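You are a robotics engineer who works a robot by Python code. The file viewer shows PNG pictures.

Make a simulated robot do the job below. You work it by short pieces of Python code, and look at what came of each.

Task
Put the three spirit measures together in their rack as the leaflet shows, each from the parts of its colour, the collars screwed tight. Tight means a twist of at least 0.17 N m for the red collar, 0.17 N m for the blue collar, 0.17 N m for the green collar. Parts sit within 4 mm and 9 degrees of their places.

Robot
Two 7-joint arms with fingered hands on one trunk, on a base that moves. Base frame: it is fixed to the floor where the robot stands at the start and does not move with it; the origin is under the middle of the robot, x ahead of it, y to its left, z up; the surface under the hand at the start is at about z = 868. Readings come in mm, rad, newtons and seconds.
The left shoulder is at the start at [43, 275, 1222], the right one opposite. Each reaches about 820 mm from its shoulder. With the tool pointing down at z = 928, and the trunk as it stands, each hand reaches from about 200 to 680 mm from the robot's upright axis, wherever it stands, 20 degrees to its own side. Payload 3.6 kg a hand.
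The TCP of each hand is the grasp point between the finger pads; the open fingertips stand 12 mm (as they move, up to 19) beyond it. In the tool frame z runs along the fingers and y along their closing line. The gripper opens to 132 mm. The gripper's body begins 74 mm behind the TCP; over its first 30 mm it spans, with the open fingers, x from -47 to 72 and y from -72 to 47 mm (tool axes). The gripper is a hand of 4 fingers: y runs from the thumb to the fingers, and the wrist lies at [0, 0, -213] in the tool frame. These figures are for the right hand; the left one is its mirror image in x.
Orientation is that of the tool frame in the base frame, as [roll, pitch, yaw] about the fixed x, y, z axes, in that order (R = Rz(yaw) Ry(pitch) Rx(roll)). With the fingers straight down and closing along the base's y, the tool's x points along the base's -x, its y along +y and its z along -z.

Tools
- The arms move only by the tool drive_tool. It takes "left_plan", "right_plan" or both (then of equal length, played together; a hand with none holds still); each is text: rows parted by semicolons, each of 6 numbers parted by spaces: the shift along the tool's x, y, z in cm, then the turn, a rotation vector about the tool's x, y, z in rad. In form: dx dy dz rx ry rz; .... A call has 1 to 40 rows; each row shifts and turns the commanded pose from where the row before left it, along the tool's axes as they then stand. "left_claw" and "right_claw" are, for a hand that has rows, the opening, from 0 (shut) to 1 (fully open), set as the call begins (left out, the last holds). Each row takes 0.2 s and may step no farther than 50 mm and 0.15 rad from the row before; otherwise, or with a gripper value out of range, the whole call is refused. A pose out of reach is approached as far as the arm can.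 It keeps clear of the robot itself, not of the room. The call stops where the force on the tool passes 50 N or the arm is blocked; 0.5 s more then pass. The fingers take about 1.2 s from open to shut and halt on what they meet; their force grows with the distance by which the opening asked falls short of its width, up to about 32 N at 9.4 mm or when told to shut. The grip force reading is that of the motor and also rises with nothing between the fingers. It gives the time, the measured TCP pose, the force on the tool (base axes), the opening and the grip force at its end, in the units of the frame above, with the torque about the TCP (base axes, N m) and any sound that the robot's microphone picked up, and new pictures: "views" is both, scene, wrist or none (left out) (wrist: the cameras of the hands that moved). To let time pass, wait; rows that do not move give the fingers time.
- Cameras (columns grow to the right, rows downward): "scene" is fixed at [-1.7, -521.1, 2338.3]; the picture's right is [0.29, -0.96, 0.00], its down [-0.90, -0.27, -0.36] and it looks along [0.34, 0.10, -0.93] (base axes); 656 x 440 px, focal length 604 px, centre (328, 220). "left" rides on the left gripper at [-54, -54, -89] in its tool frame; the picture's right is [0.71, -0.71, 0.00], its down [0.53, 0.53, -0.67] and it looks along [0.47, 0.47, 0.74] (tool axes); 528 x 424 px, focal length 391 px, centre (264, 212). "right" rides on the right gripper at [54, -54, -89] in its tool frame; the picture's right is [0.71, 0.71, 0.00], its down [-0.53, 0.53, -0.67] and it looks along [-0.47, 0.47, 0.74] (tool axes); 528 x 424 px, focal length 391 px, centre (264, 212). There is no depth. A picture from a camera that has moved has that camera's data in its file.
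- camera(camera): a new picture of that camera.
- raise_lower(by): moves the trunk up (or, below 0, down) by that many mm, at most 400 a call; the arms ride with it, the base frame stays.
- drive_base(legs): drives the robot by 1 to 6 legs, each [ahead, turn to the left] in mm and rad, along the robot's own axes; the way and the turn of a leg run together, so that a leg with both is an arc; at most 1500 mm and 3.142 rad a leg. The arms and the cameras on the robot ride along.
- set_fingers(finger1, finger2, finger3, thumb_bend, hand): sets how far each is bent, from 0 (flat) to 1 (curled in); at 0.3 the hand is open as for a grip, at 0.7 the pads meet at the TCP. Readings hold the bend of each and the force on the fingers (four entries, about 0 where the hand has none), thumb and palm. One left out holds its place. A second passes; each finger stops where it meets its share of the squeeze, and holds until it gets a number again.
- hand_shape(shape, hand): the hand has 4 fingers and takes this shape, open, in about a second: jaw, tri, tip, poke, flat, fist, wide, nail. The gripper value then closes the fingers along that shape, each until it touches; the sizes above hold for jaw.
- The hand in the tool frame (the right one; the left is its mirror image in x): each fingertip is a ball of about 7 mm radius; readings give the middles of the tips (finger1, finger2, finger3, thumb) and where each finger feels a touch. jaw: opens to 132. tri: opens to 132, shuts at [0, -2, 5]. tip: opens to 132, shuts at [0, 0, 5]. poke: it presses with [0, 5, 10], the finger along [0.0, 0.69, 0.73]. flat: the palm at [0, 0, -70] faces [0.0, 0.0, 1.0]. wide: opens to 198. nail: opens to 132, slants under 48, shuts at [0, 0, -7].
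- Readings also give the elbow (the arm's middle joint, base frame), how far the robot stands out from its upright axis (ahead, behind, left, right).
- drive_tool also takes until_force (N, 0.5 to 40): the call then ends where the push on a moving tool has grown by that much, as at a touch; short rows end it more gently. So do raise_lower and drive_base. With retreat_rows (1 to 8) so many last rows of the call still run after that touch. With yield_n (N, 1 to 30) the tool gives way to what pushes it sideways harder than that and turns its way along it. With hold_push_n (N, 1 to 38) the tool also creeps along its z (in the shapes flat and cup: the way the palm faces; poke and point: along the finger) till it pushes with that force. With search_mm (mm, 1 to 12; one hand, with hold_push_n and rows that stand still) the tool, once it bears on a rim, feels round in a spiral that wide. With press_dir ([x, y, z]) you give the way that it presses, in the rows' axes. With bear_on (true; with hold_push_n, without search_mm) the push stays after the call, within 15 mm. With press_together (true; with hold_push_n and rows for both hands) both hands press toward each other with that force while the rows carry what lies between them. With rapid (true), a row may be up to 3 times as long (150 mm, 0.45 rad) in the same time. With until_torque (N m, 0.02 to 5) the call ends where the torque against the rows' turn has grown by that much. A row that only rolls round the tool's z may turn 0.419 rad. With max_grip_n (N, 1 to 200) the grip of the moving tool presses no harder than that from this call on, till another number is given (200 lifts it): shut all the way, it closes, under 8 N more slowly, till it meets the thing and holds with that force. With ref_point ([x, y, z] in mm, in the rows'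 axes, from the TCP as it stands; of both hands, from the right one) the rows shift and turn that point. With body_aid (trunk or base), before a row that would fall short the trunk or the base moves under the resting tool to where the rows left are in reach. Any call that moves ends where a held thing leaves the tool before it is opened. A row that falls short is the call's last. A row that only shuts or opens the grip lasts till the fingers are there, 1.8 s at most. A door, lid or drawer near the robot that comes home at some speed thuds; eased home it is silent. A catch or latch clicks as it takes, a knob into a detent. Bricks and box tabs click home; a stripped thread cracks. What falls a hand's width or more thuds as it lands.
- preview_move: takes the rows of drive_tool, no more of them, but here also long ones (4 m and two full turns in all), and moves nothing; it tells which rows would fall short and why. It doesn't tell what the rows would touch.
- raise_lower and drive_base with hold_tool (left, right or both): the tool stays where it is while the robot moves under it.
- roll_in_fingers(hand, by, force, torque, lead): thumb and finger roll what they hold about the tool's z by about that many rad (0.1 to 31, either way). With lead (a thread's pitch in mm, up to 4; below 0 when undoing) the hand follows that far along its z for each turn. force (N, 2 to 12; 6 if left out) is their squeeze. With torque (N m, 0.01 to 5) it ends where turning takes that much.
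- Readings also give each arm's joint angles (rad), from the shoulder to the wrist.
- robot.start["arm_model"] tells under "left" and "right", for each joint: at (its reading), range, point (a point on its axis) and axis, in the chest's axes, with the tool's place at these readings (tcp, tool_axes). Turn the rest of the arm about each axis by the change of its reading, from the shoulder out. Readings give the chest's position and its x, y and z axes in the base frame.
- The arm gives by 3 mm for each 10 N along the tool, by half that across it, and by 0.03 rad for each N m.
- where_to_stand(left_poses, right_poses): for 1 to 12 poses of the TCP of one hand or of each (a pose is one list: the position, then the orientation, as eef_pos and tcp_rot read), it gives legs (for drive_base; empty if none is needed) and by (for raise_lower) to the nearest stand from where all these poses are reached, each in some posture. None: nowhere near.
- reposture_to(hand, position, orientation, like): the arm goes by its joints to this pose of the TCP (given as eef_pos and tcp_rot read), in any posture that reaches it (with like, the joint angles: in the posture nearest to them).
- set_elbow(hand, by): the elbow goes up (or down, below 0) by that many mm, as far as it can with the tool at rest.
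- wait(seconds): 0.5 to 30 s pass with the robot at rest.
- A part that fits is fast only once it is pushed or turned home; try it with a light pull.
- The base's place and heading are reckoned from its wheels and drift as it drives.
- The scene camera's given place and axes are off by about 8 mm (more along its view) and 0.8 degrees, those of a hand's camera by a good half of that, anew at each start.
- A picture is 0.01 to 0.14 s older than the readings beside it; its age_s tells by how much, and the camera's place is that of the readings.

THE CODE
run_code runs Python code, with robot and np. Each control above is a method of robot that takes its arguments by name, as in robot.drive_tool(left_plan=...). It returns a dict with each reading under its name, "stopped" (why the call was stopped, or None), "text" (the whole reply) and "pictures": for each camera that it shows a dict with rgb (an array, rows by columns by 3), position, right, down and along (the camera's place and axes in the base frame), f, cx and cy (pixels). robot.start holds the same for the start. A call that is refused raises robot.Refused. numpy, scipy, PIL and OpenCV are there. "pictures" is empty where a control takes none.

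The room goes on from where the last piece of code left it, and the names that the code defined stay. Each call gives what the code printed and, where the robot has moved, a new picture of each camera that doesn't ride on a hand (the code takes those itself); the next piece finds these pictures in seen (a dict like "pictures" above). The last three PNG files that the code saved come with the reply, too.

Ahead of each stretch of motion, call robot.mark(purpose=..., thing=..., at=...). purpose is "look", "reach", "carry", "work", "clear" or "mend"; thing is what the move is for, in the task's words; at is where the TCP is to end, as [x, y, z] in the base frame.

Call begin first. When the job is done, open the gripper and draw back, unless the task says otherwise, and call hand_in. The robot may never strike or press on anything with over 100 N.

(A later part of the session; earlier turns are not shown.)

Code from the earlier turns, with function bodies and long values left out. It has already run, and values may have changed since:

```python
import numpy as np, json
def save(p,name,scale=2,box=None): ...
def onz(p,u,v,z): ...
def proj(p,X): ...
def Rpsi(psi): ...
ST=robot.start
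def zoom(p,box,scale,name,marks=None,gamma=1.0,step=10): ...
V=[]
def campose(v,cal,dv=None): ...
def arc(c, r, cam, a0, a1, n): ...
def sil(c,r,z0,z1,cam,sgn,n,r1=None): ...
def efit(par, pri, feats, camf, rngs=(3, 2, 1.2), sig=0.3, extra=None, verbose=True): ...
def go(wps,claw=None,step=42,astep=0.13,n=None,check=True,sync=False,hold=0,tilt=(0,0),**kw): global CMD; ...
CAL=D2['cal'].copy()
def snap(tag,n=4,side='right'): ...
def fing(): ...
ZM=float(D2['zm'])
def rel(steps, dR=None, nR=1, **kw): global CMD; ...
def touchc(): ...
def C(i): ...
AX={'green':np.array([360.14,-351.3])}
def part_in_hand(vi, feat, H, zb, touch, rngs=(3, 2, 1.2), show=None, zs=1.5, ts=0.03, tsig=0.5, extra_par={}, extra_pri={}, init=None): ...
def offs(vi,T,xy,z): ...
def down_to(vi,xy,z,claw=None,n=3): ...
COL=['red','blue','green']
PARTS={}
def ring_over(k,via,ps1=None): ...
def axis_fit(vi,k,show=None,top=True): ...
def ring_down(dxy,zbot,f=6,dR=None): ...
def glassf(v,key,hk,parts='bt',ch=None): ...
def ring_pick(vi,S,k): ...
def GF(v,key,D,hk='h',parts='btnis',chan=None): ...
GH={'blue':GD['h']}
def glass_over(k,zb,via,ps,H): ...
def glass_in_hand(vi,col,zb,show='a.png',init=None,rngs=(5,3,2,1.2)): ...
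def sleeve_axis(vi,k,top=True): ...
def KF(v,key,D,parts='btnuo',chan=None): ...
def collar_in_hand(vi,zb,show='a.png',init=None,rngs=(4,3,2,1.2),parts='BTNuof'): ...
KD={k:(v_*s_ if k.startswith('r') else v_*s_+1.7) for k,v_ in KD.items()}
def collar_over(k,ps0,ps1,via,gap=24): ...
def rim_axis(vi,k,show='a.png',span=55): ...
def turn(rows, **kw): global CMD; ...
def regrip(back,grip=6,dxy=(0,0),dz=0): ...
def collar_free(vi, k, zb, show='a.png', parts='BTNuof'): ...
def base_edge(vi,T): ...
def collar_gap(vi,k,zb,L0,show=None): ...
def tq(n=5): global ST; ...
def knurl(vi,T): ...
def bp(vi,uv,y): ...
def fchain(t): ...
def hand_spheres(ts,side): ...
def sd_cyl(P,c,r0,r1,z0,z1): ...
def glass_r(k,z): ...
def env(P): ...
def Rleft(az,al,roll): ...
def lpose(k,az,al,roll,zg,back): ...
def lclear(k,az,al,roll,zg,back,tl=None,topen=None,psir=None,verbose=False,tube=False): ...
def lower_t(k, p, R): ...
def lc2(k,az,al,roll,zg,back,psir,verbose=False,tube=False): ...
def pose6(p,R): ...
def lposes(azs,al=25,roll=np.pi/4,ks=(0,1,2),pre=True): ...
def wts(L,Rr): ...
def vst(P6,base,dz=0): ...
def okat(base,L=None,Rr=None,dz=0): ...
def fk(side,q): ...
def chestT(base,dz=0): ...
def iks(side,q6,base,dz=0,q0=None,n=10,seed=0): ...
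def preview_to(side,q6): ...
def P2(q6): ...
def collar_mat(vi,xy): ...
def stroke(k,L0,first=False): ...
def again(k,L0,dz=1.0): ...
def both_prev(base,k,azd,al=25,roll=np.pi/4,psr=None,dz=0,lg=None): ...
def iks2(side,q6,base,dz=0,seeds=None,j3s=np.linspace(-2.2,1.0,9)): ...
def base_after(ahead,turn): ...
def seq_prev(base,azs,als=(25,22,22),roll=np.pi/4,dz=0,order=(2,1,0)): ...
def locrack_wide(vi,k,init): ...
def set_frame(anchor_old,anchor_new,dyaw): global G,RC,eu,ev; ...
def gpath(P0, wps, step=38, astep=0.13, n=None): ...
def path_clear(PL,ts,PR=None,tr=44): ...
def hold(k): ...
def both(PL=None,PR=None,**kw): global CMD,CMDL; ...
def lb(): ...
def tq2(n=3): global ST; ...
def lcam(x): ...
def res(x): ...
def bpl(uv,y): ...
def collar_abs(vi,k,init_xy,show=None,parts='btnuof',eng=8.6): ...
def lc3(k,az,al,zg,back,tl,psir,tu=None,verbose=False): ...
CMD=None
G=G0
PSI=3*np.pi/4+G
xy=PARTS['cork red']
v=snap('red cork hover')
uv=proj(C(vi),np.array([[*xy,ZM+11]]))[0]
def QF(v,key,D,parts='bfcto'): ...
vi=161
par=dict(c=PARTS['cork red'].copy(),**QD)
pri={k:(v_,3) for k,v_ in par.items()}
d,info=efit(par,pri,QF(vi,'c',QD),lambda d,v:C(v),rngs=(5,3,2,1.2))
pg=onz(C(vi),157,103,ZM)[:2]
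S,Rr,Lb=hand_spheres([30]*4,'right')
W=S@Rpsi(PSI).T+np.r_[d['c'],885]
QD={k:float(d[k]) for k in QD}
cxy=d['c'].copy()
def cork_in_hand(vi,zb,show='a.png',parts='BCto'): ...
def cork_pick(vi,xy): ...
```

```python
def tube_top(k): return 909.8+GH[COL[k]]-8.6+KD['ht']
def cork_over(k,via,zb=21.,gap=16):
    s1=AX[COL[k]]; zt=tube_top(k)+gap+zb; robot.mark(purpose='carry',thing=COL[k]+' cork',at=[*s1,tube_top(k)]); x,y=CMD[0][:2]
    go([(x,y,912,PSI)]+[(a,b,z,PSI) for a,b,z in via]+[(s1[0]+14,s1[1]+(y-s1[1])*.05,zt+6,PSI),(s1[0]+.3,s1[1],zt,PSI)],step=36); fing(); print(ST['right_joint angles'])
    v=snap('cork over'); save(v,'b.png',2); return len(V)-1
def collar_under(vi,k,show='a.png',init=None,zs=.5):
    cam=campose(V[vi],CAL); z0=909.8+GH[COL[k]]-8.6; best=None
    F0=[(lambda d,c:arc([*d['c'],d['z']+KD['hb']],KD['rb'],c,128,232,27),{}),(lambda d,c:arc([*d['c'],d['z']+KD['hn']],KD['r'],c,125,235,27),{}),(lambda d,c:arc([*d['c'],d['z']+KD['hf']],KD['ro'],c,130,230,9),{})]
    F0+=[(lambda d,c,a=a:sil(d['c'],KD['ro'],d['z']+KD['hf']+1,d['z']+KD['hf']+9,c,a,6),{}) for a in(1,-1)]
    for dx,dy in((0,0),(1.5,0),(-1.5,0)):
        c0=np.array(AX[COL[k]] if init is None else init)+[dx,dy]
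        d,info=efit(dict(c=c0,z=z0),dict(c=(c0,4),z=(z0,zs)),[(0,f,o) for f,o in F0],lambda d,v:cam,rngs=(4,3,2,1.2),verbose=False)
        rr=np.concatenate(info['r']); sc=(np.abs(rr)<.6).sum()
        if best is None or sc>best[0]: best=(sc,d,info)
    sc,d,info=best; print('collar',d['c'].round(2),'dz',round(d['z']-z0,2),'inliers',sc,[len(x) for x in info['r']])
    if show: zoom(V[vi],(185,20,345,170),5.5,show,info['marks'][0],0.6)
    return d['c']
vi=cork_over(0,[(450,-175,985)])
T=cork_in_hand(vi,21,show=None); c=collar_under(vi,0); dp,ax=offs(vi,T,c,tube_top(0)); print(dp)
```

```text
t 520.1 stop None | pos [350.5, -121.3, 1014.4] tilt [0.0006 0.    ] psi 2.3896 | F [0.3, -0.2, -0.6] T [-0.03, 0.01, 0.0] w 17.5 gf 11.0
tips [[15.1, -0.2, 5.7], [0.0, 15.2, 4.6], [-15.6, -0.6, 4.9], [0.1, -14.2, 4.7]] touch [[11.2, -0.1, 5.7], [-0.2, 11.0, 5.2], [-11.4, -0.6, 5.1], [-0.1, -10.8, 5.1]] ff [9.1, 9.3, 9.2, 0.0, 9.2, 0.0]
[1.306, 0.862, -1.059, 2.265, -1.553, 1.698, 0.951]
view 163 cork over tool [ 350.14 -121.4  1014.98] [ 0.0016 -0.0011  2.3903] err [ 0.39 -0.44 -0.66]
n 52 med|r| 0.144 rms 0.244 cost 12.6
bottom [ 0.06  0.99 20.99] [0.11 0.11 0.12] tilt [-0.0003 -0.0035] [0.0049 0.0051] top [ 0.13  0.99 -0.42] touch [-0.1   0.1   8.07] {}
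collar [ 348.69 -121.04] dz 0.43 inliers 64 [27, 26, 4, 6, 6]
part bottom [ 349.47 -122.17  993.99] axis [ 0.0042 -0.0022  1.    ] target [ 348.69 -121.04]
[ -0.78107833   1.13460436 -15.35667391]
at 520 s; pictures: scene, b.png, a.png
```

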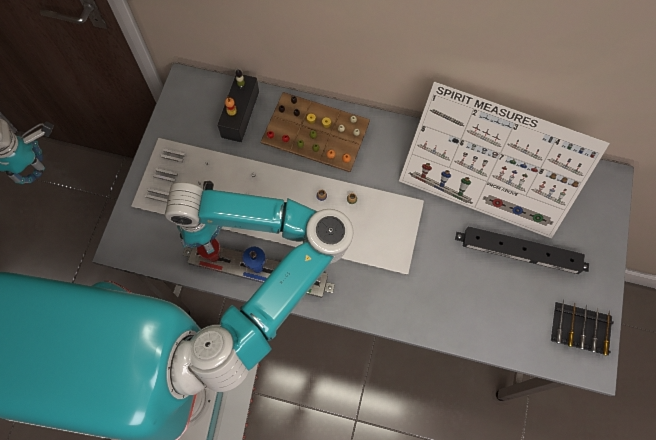

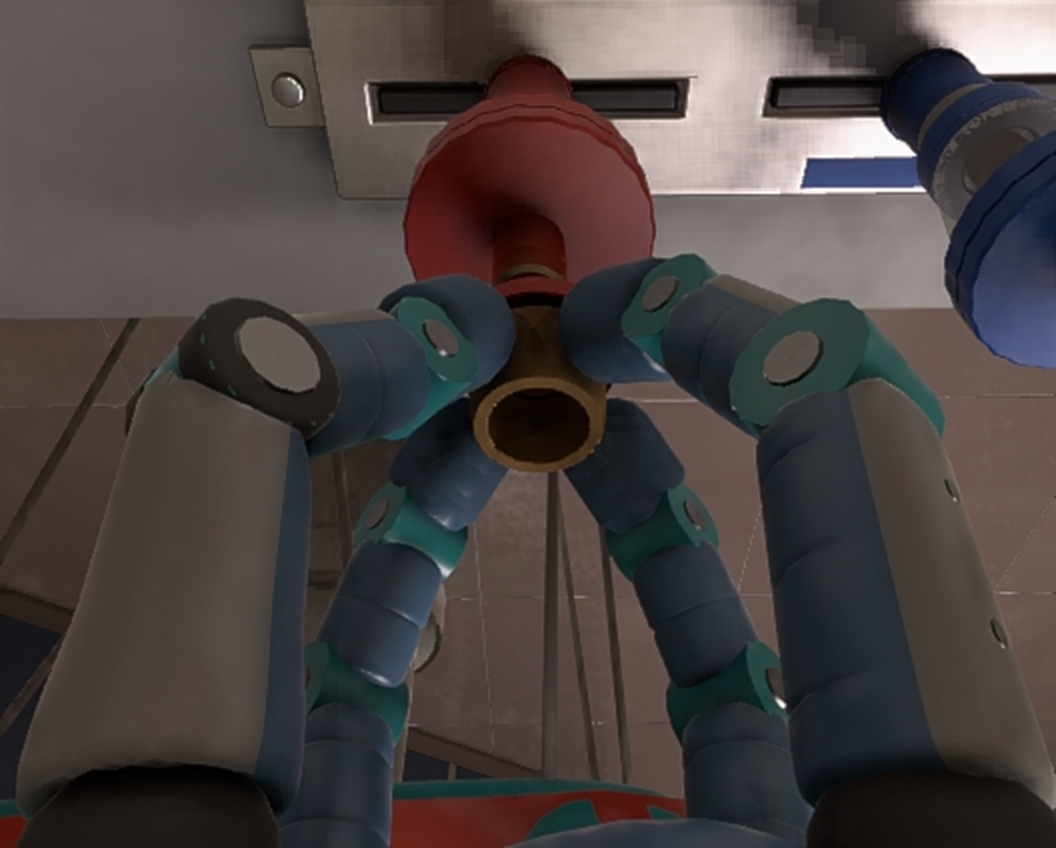

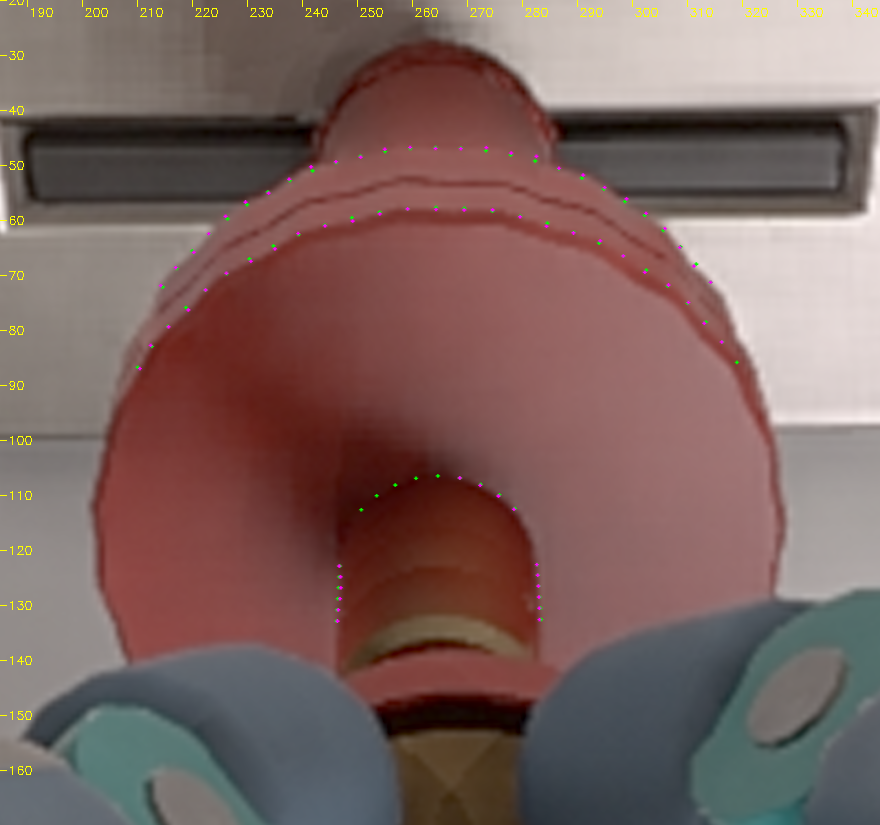

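```python
r=rel([(-0.5,0.5,-7.5),(-0.3,0.3,-5.3)])
v=snap('cork near'); vi=len(V)-1
T=cork_in_hand(vi,21,show=None); c=collar_under(vi,0,init=c); dp,ax=offs(vi,T,c,tube_top(0)); print(dp)
```

```text
t 521.0 stop None | pos [349.1, -120.6, 1002.6] tilt [ 0.0026 -0.002 ] psi 2.3896 | F [-0.4, 0.2, -0.2] T [0.01, -0.01, 0.03] w 17.5 gf 10.7
view 164 cork near tool [ 348.98 -119.68 1002.39] [ 0.0021 -0.0027  2.3897] err [ 0.03  0.48 -0.45]
n 53 med|r| 0.122 rms 0.28 cost 14.6
bottom [ 0.17  0.96 20.93] [0.11 0.11 0.13] tilt [0.0003 0.0001] [0.005  0.0049] top [ 0.17  0.96 -0.48] touch [-0.45  0.3   7.62] {}
collar [ 348.63 -121.36] dz 0.4 inliers 54 [26, 27, 5, 3, 2]
part bottom [ 348.37 -120.49  981.46] axis [ 0.0036 -0.0001  1.    ] target [ 348.63 -121.36]
[ 0.26028173 -0.87356193 -2.8222998 ]
at 521 s; pictures: scene, a.png
```

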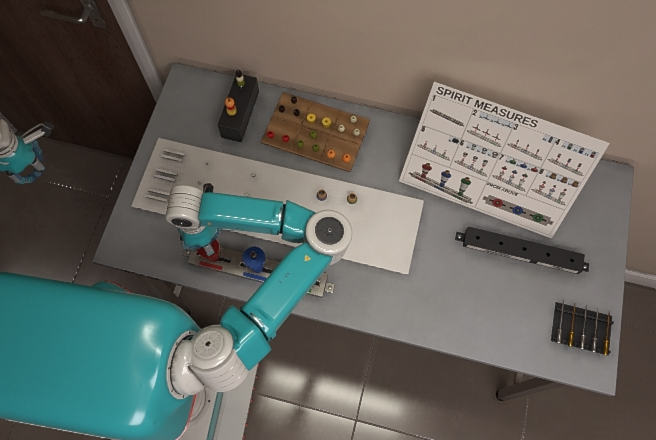

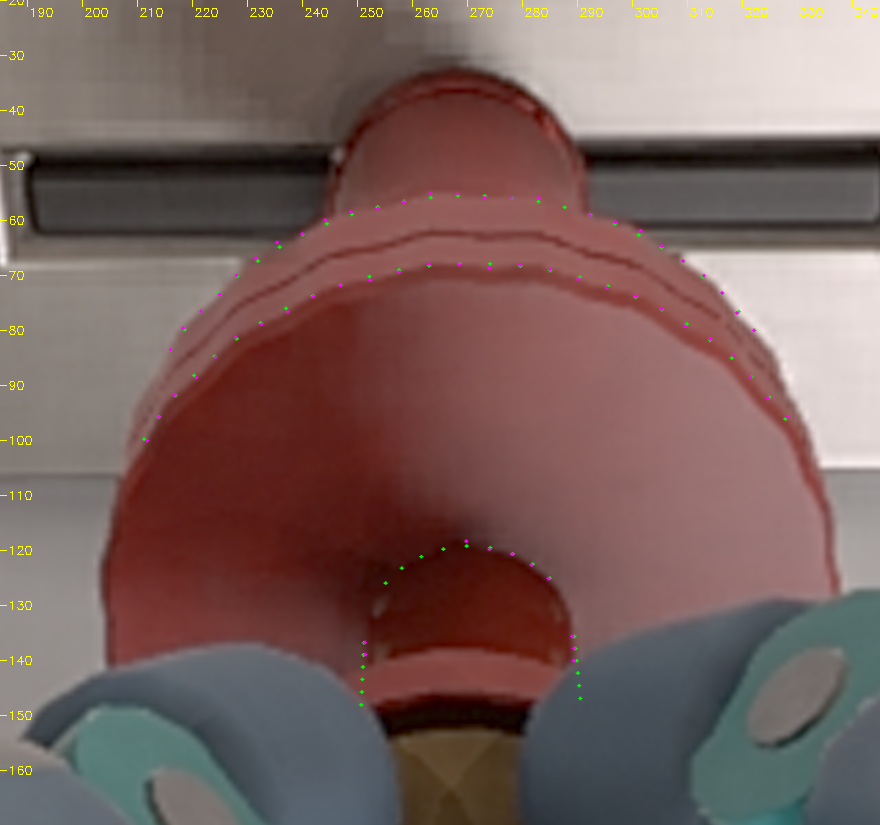

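```python
def cork_push(k,d):
    robot.mark(purpose='work',thing=COL[k]+' cork',at=[*AX[COL[k]],tube_top(k)])
    r=rel([(d[0],d[1],-1.2),(0,0,-1.8),(0,0,-2),(0,0,-2.5),(0,0,-3),(0,0,-3),(0,0,-2.5),(0,0,-2)]+[(0,0,-1.5)]*10,until_force=14); fing()
    v=snap('cork on'); vi=len(V)-1; save(v,'b.png',2)
    T=cork_in_hand(vi,20.5,show=None); b=V[vi]['tp']+V[vi]['tR']@T[0]; print('cork bottom',b.round(2),'above collar top by',round(b[2]-(tube_top(k)-KD['ht']+KD['hf']),2))
    zoom(v,(200,60,340,260),4.5,'a.png',None,0.6)
cork_push(0,(0.1,-0.7))
```

```text
t 525.3 stop stopped in row 18 (right hand): the force on the tool changed by as much as was asked; the commanded pose now lies on the row's line, as far along as the tool got | pos [348.7, -120.3, 976.3] tilt [0.0006 0.    ] psi 2.3896 | F [0.8, -0.3, 4.3] T [0.0, -0.05, -0.02] w 17.5 gf 11.3
  > heard: snap
  > stopped in row 18 (right hand): the force on the tool changed by as much as was asked; the commanded pose now lies on the row's line, as far along as the tool got
tips [[15.1, -0.2, 5.7], [0.5, 14.7, 3.9], [-14.2, -0.2, 4.9], [0.1, -14.2, 4.7]] touch [[10.4, 0.2, 5.0], [-0.6, 11.0, 5.2], [-11.3, -0.1, 5.5], [0.1, -9.9, 4.7]] ff [11.0, 10.7, 10.7, 0.1, 10.5, 0.0]
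view 165 cork on tool [ 348.74 -119.95  976.49] [ 0.0005 -0.0005  2.3902] err None
n 44 med|r| 0.179 rms 0.431 cost 20.1
bottom [ 0.18  1.06 20.26] [0.15 0.15 0.15] tilt [ 0.0174 -0.0056] [0.0061 0.0061] top [ 0.3   0.69 -1.14] touch [-0.45  0.55  7.9 ] {}
cork bottom [ 348.14 -120.85  956.22] above collar top by -1.56
at 525 s; pictures: scene, b.png, a.png
```

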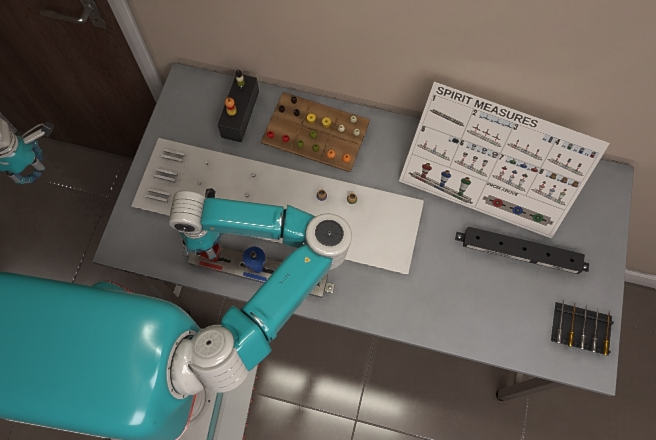

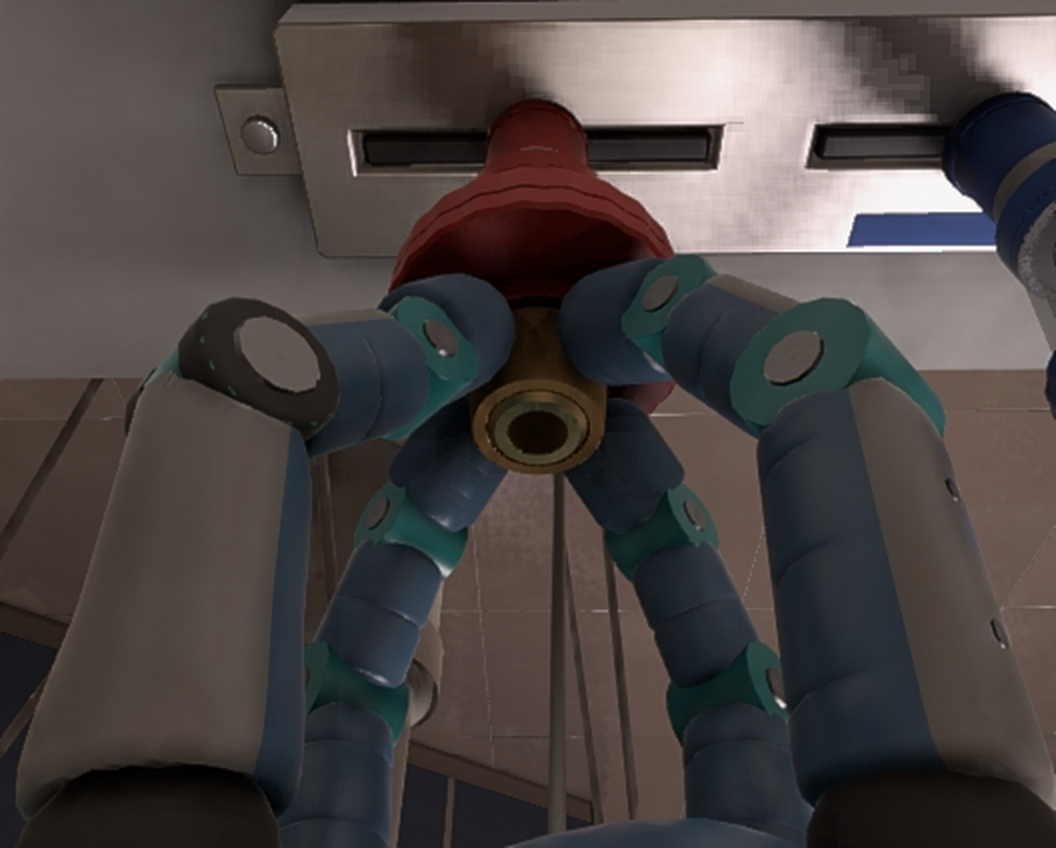

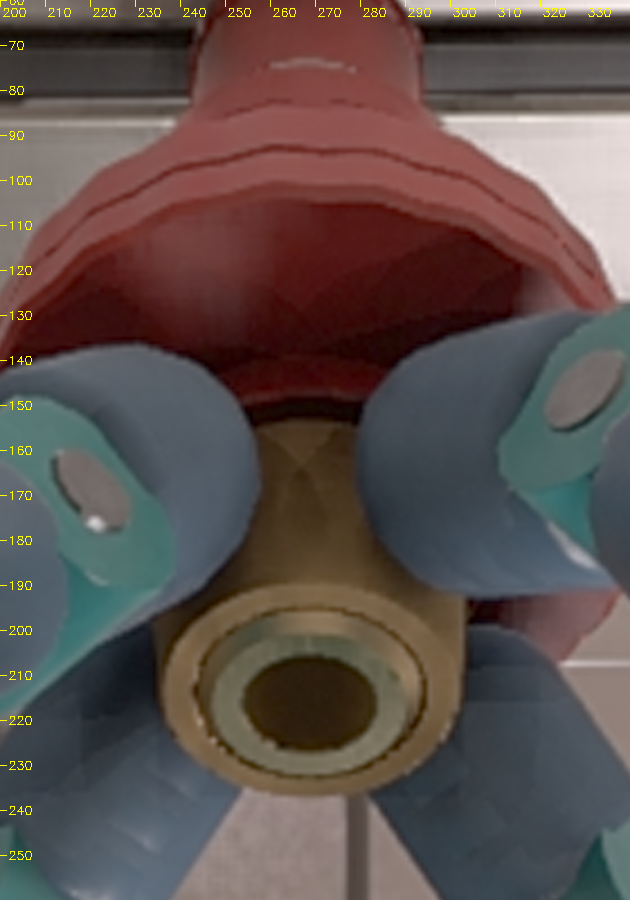

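```python
robot.mark(purpose='clear',thing='red cork',at=[349,-120,1008])
r=rel([(0,0,0)],claw=0.38); fing()
x0,y0=CMD[0][:2]
bx,by=PARTS['cork blue']
robot.mark(purpose='reach',thing='blue cork',at=[bx,by,886])
r=go([(x0,y0,1006,PSI),(x0+45,y0-20,1012,PSI),(bx-45,by+45,975,PSI),(bx,by,928,PSI)],claw=0.38,step=36)
print(r['stopped'],r.get('heard'))
v=snap('blue cork hover'); vi=len(V)-1; save(v,'b.png',2)
xy=np.array([bx,by])
d,info=efit(dict(c=xy),dict(c=(xy,3)),QF(vi,'c',QD),lambda d,v:C(v),rngs=(7,5,3,2,1.2))
print(d)
zoom(v,(180,60,360,260),4.5,'a.png',info['marks'][vi] if vi in info['marks'] else None,0.6)
```

```text
t 526.7 stop None | pos [349.0, -119.5, 975.7] tilt [ 0.0006 -0.002 ] psi 2.3896 | F [-0.5, -0.2, -0.3] T [0.04, 0.05, 0.02] w 50.4 gf 0.1
  > right_mean force: [-0.01, 0.05, 1.47]
tips [[31.5, 0.2, 4.9], [-0.8, 32.0, 5.2], [-31.8, 0.5, 4.4], [-0.3, -31.1, 4.5]] touch None ff [0.0, 0.0, 0.0, 0.0, 0.0, 0.0]
t 529.6 stop None | pos [592.0, -333.4, 929.1] tilt [ 0.0006 -0.002 ] psi 2.3896 | F [0.5, -0.4, -0.6] T [0.01, -0.04, -0.03] w 50.4 gf 0.0
None None
view 166 blue cork hover tool [ 591.19 -333.63  928.27] [ 0.0015 -0.0029  2.3908] err [-0.33 -0.11  0.27]
n 78 med|r| 0.218 rms 0.267 cost 29.5
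{'c': array([ 591.55688664, -332.33104405])}
at 530 s; pictures: scene, b.png, a.png
```

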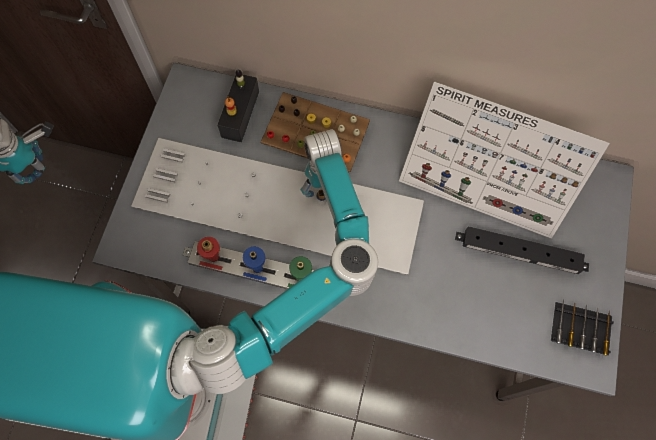

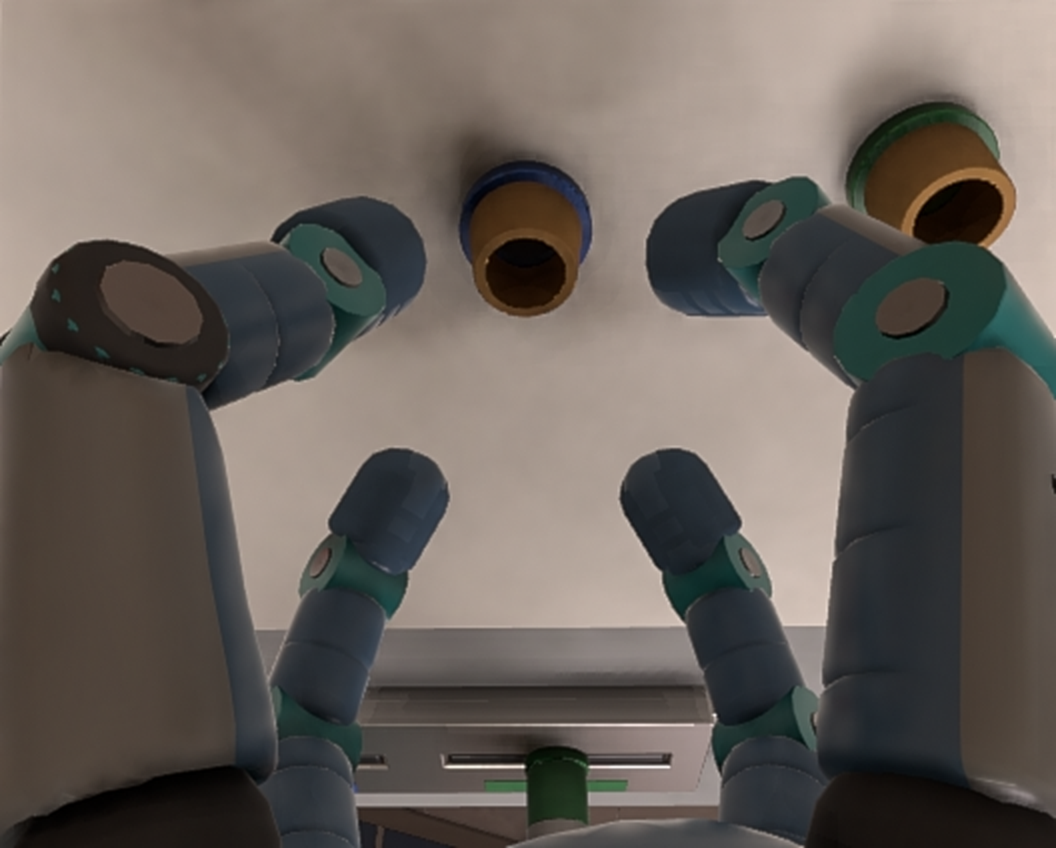

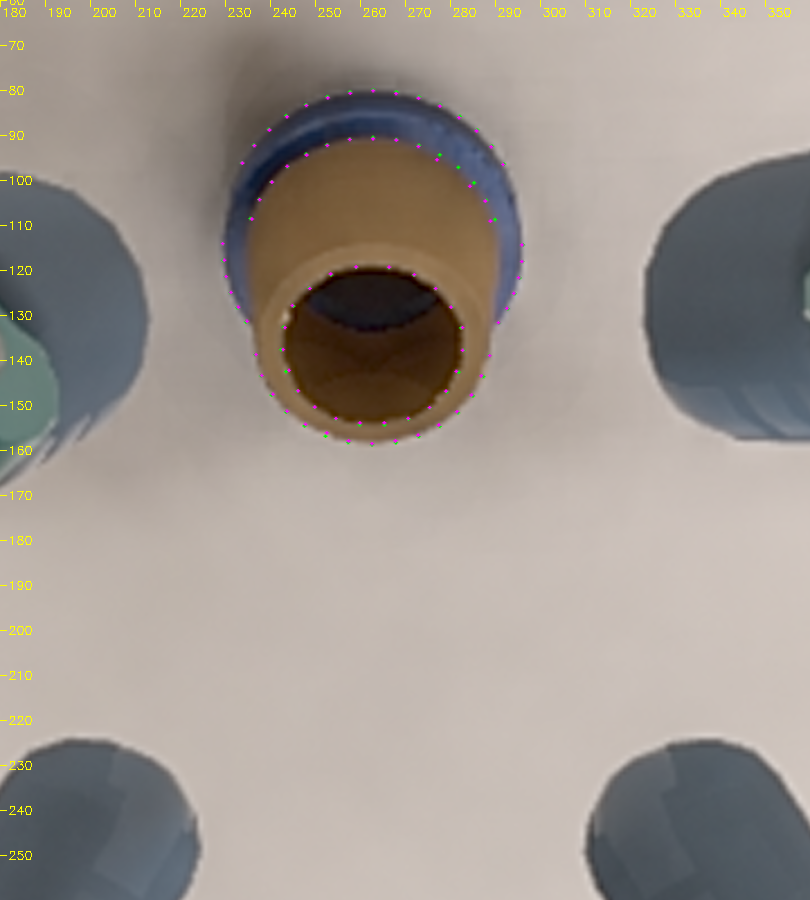

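```python
T=cork_pick(vi,d['c']); print(T)
```

```text
t 530.6 stop None | pos [591.1, -332.9, 886.2] tilt [ 0.0026 -0.002 ] psi 2.3896 | F [0.1, -0.4, -0.8] T [0.02, -0.02, -0.01] w 38.6 gf 0.0
t 531.9 stop None | pos [592.1, -332.3, 886.9] tilt [ 0.0026 -0.002 ] psi 2.3896 | F [0.3, -0.1, -0.8] T [-0.04, 0.01, -0.01] w 17.3 gf 10.8
  > right_mean force: [-0.05, 0.12, 0.05]
tips [[14.9, 0.3, 5.1], [-0.7, 14.7, 4.4], [-14.4, 0.7, 4.3], [-0.2, -14.7, 5.1]] touch [[10.4, 0.3, 4.8], [-0.8, 12.3, 5.0], [-9.5, 0.5, 6.0], [1.2, -10.3, 4.2]] ff [7.5, 5.9, 7.8, 0.1, 5.8, 0.0]
view 167 cork grip tool [ 591.89 -332.17  887.23] [ 0.0024 -0.0022  2.3902] err [0.45 0.47 0.73]
n 53 med|r| 0.121 rms 0.216 cost 11.0
bottom [ 0.25  0.53 22.12] [0.11 0.11 0.12] tilt [-0.0038  0.0056] [0.0051 0.005 ] top [0.13 0.61 0.71] touch [0.45 1.   7.8 ] {}
(array([ 0.24908752,  0.52782214, 22.12361073]), array([[-0.99998412,  0.00001081, -0.00563588],
       [-0.00001081,  0.99999264,  0.00383642],
       [ 0.00563588,  0.00383642, -0.99997676]]))
at 532 s; pictures: scene, b.png, a.png
```

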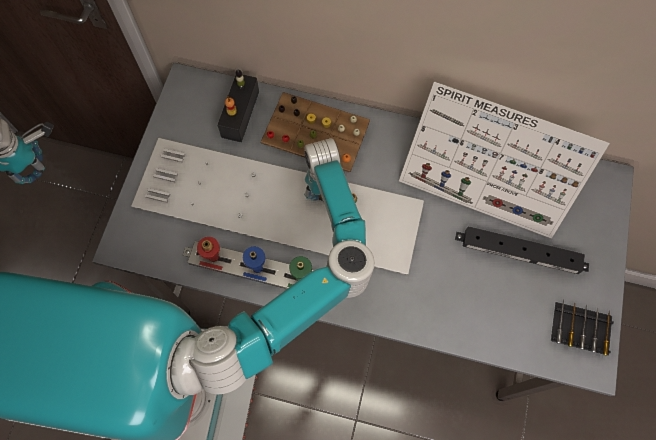

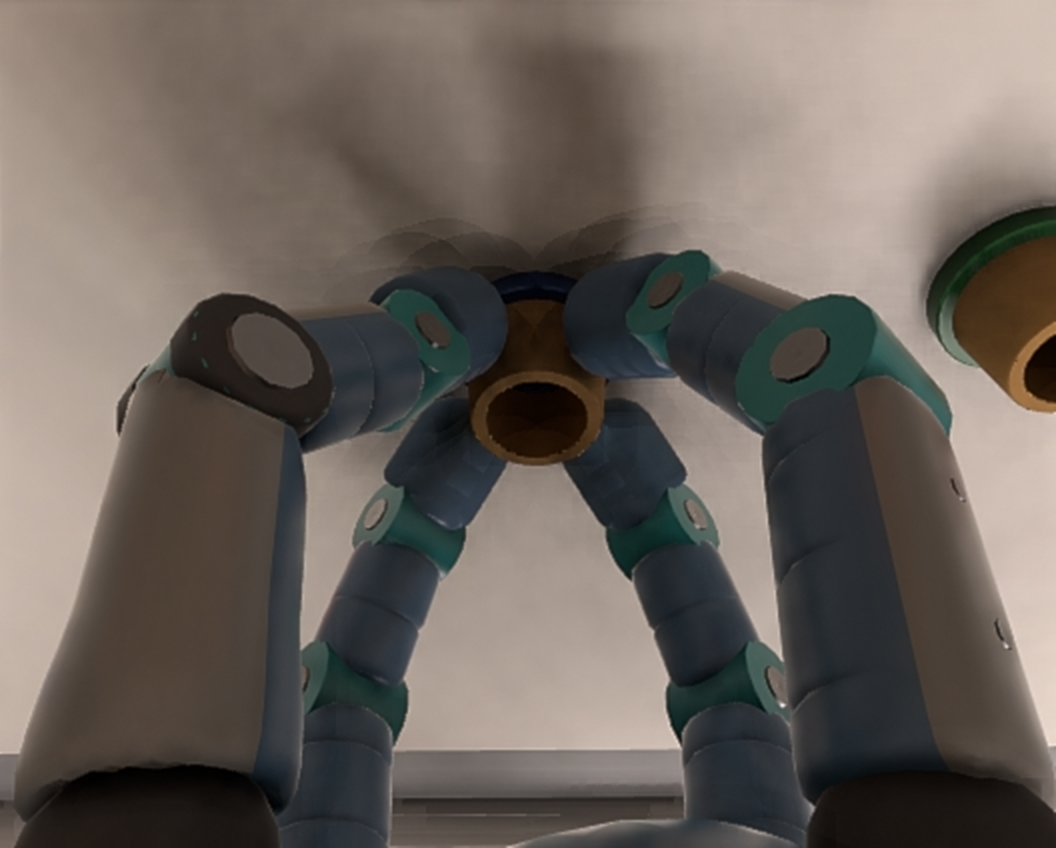

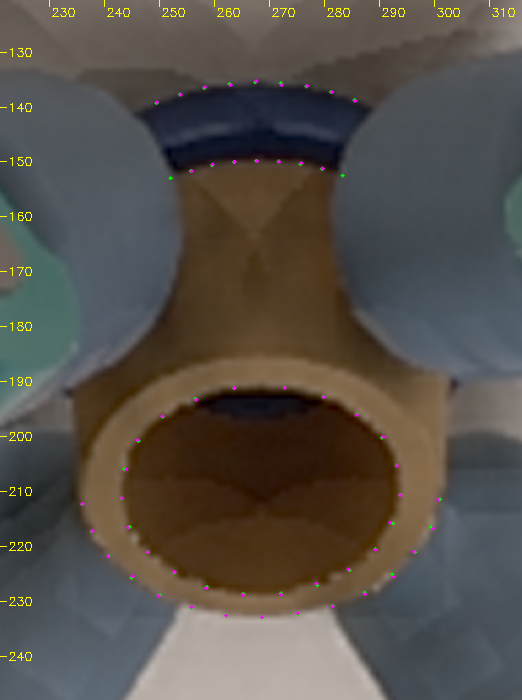

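```python
k=1
vi=cork_over(k,[(535,-305,985),(440,-262,1032)],zb=22)
T=cork_in_hand(vi,22,show=None); c=collar_under(vi,k); dp,ax=offs(vi,T,c,tube_top(k)); print(dp)
```

```text
t 534.6 stop None | pos [354.6, -235.3, 1028.9] tilt [0.0006 0.    ] psi 2.3896 | F [-0.4, 0.0, -0.4] T [-0.02, -0.04, 0.0] w 17.2 gf 10.8
tips [[14.9, 0.3, 5.1], [-0.7, 14.7, 4.4], [-13.8, 0.5, 4.9], [0.1, -13.6, 5.0]] touch [[10.6, 0.4, 4.4], [0.2, 11.7, 5.8], [-9.3, -0.2, 6.4], [-1.2, -9.6, 5.7]] ff [10.4, 8.5, 10.6, 0.0, 8.7, 0.0]
[1.187, 1.311, -0.948, 2.403, -1.44, 1.62, 0.66]
view 168 cork over tool [ 353.95 -235.41 1029.14] [0.0005 0.0003 2.3904] err [-0.2   1.58  0.55]
n 52 med|r| 0.1 rms 0.233 cost 11.7
bottom [ 0.31  0.5  21.88] [0.11 0.12 0.12] tilt [-0.0008 -0.0018] [0.0052 0.0055] top [0.35 0.52 0.47] touch [0.65 1.05 8.38] {}
collar [ 354.48 -236.16] dz 0.61 inliers 64 [25, 27, 5, 6, 6]
part bottom [ 353.83 -236.   1007.26] axis [ 0.0008 -0.0013  1.    ] target [ 354.48 -236.16]
[  0.64468322  -0.15591086 -16.67075414]
at 535 s; pictures: scene, b.png, a.png
```

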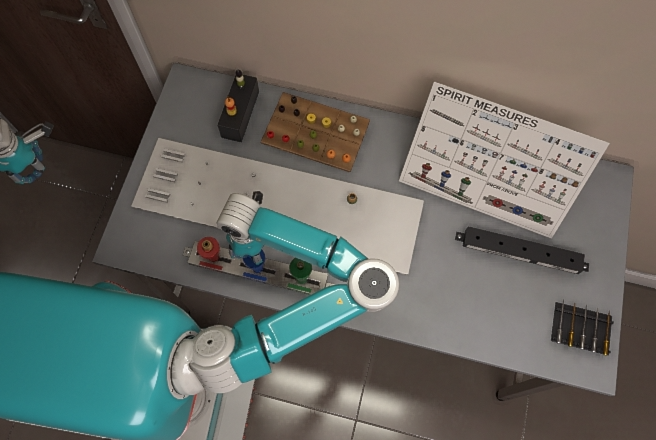

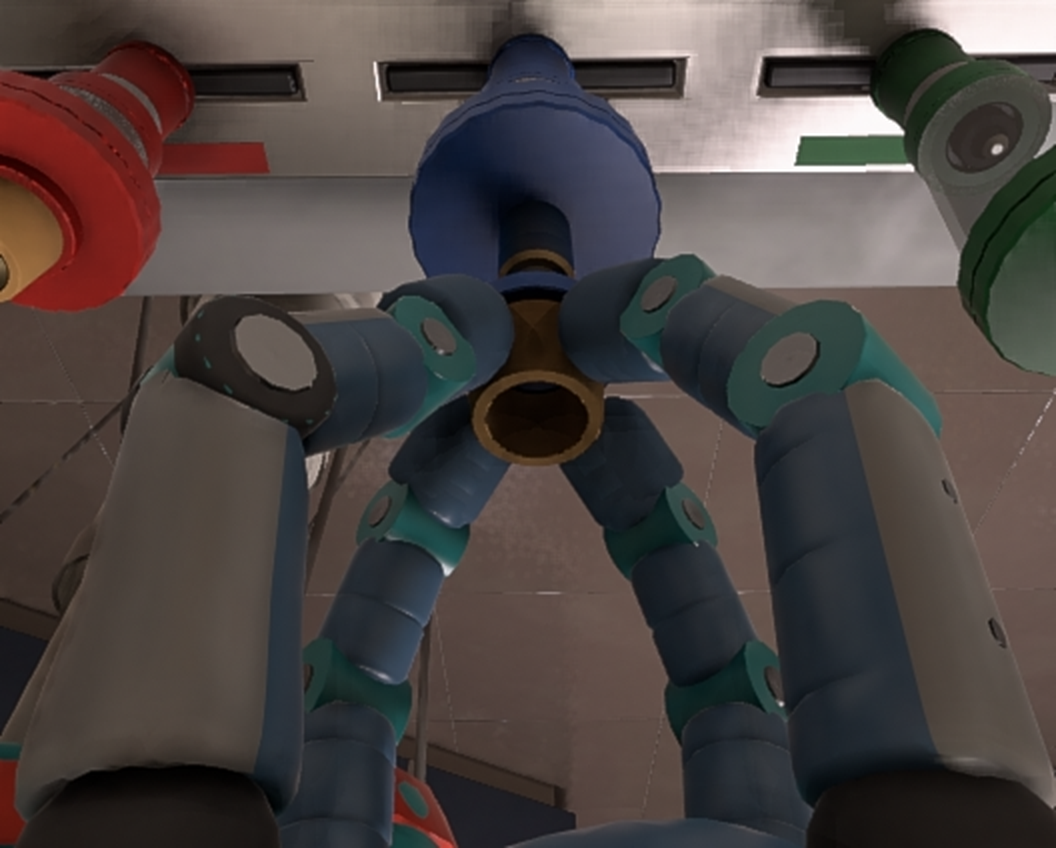

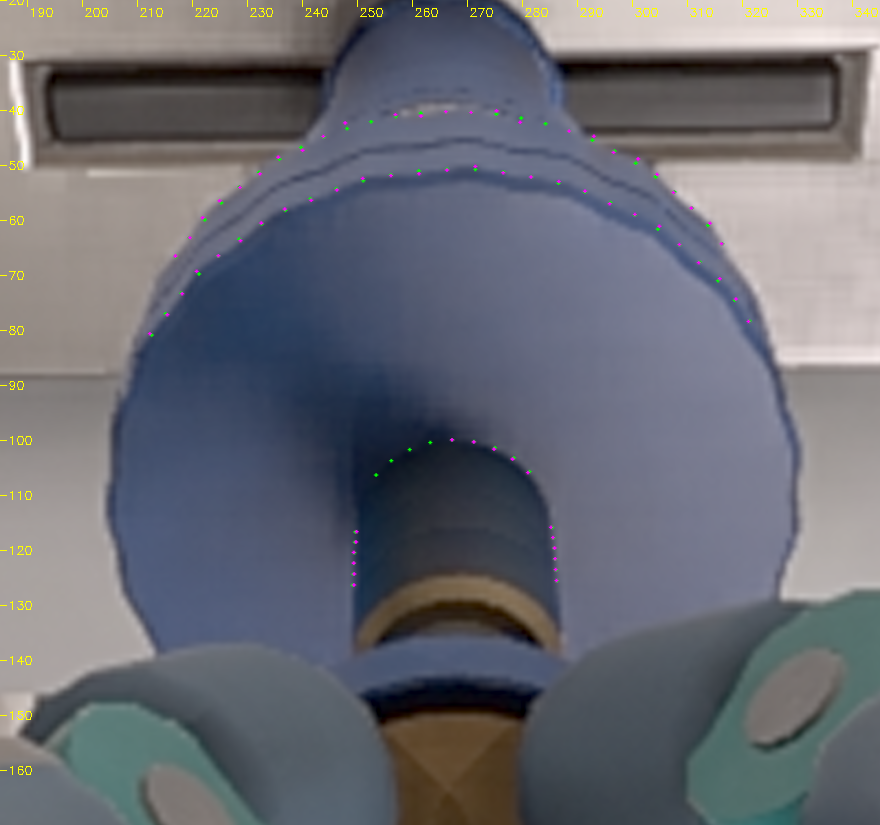

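```python
rel([(0.3,0.0,-7.5),(0.15,0.0,-5.7)])
v=snap('cork near'); vi=len(V)-1; save(v,'b.png',2)
T=cork_in_hand(vi,22,show=None); c=collar_under(vi,k,init=c); dp,ax=offs(vi,T,c,tube_top(k)); print(dp)
```

```text
t 535.5 stop None | pos [354.2, -235.6, 1015.6] tilt [ 0.0026 -0.002 ] psi 2.3896 | F [-0.7, 0.8, 0.6] T [0.0, -0.02, 0.0] w 16.9 gf 11.0
view 169 cork near tool [ 354.11 -235.3  1015.45] [ 0.0025 -0.0025  2.3894] err [-0.49  1.69  0.06]
n 53 med|r| 0.184 rms 0.288 cost 16.5
bottom [ 0.33  0.44 21.94] [0.12 0.11 0.13] tilt [0.004  0.0007] [0.0052 0.0052] top [0.31 0.36 0.52] touch [0.25 0.5  8.27] {}
collar [ 354.1  -236.02] dz 0.72 inliers 56 [26, 27, 5, 2, 2]
part bottom [ 353.98 -235.85  993.51] axis [0.0058 0.0035 1.    ] target [ 354.1  -236.02]
[ 0.12773966 -0.16620914 -2.91888691]
at 535 s; pictures: scene, b.png, a.png
```

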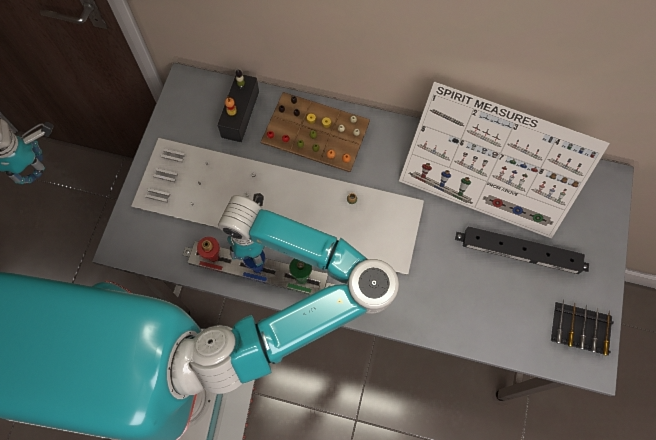

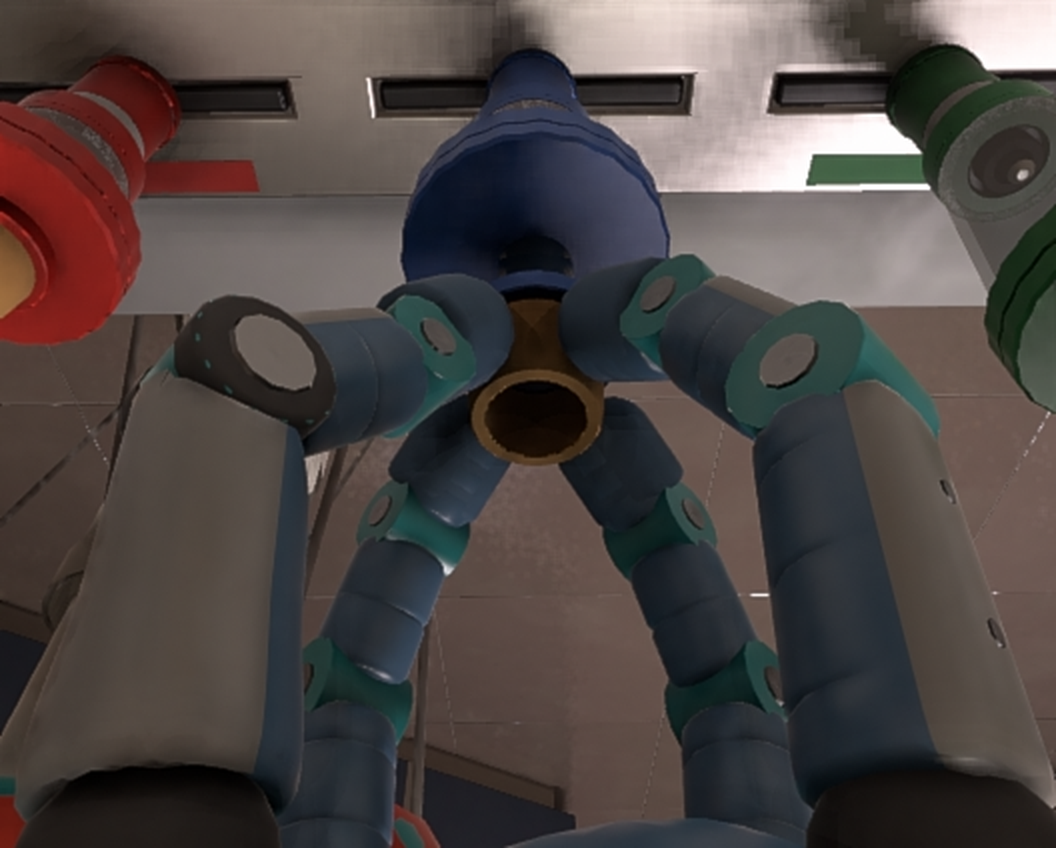

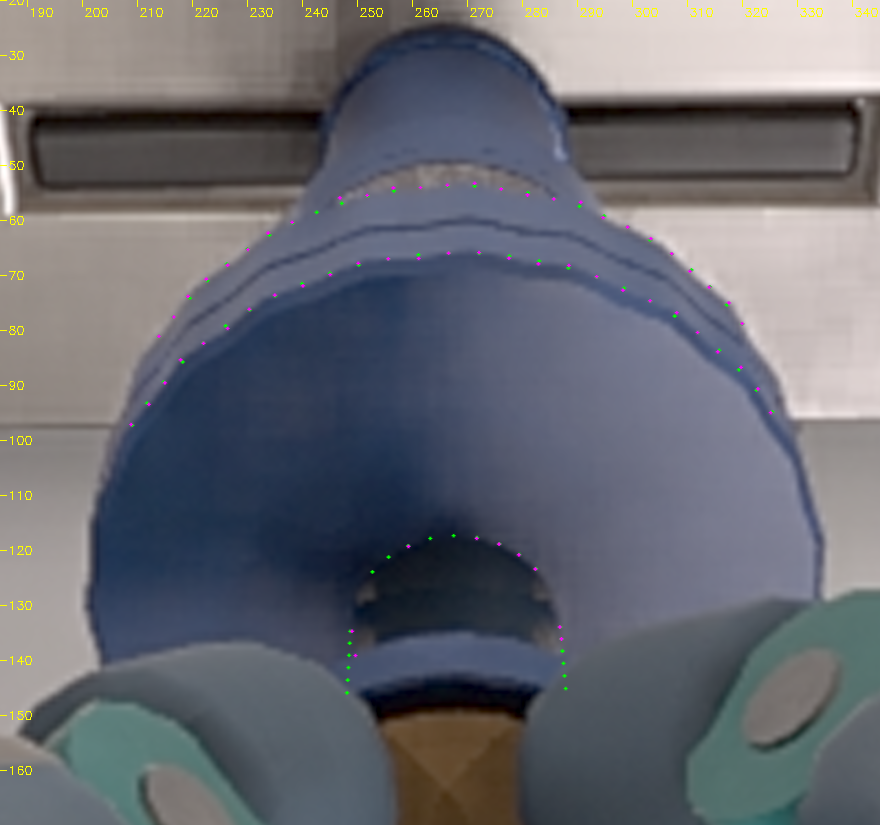

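```python
cork_push(k,(0.1,-0.13))
```

```text
t 539.7 stop stopped in row 18 (right hand): the force on the tool changed by as much as was asked; the commanded pose now lies on the row's line, as far along as the tool got | pos [355.0, -236.7, 989.7] tilt [-0.0056 -0.001 ] psi 2.3916 | F [0.2, -0.6, 5.1] T [-0.01, 0.0, -0.03] w 17.9 gf 10.8
  > heard: snap
  > stopped in row 18 (right hand): the force on the tool changed by as much as was asked; the commanded pose now lies on the row's line, as far along as the tool got
tips [[14.9, 0.3, 5.1], [0.2, 14.6, 3.6], [-13.7, 0.0, 5.3], [0.1, -13.6, 5.0]] touch [[11.0, 0.2, 5.2], [-0.1, 10.6, 5.2], [-11.8, 0.0, 6.5], [0.0, -10.0, 5.1]] ff [11.2, 9.5, 11.1, 0.0, 10.3, 0.1]
view 170 cork on tool [ 354.53 -235.94  989.43] [-0.0052  0.0003  2.3908] err None
n 44 med|r| 0.197 rms 0.502 cost 23.7
bottom [ 0.13  0.63 21.24] [0.16 0.15 0.15] tilt [ 0.007  -0.0148] [0.006  0.0071] top [ 0.44  0.48 -0.16] touch [-0.4  0.3  8.3] {}
cork bottom [ 354.28 -236.41  968.18] above collar top by -1.56
at 540 s; pictures: scene, b.png, a.png
```

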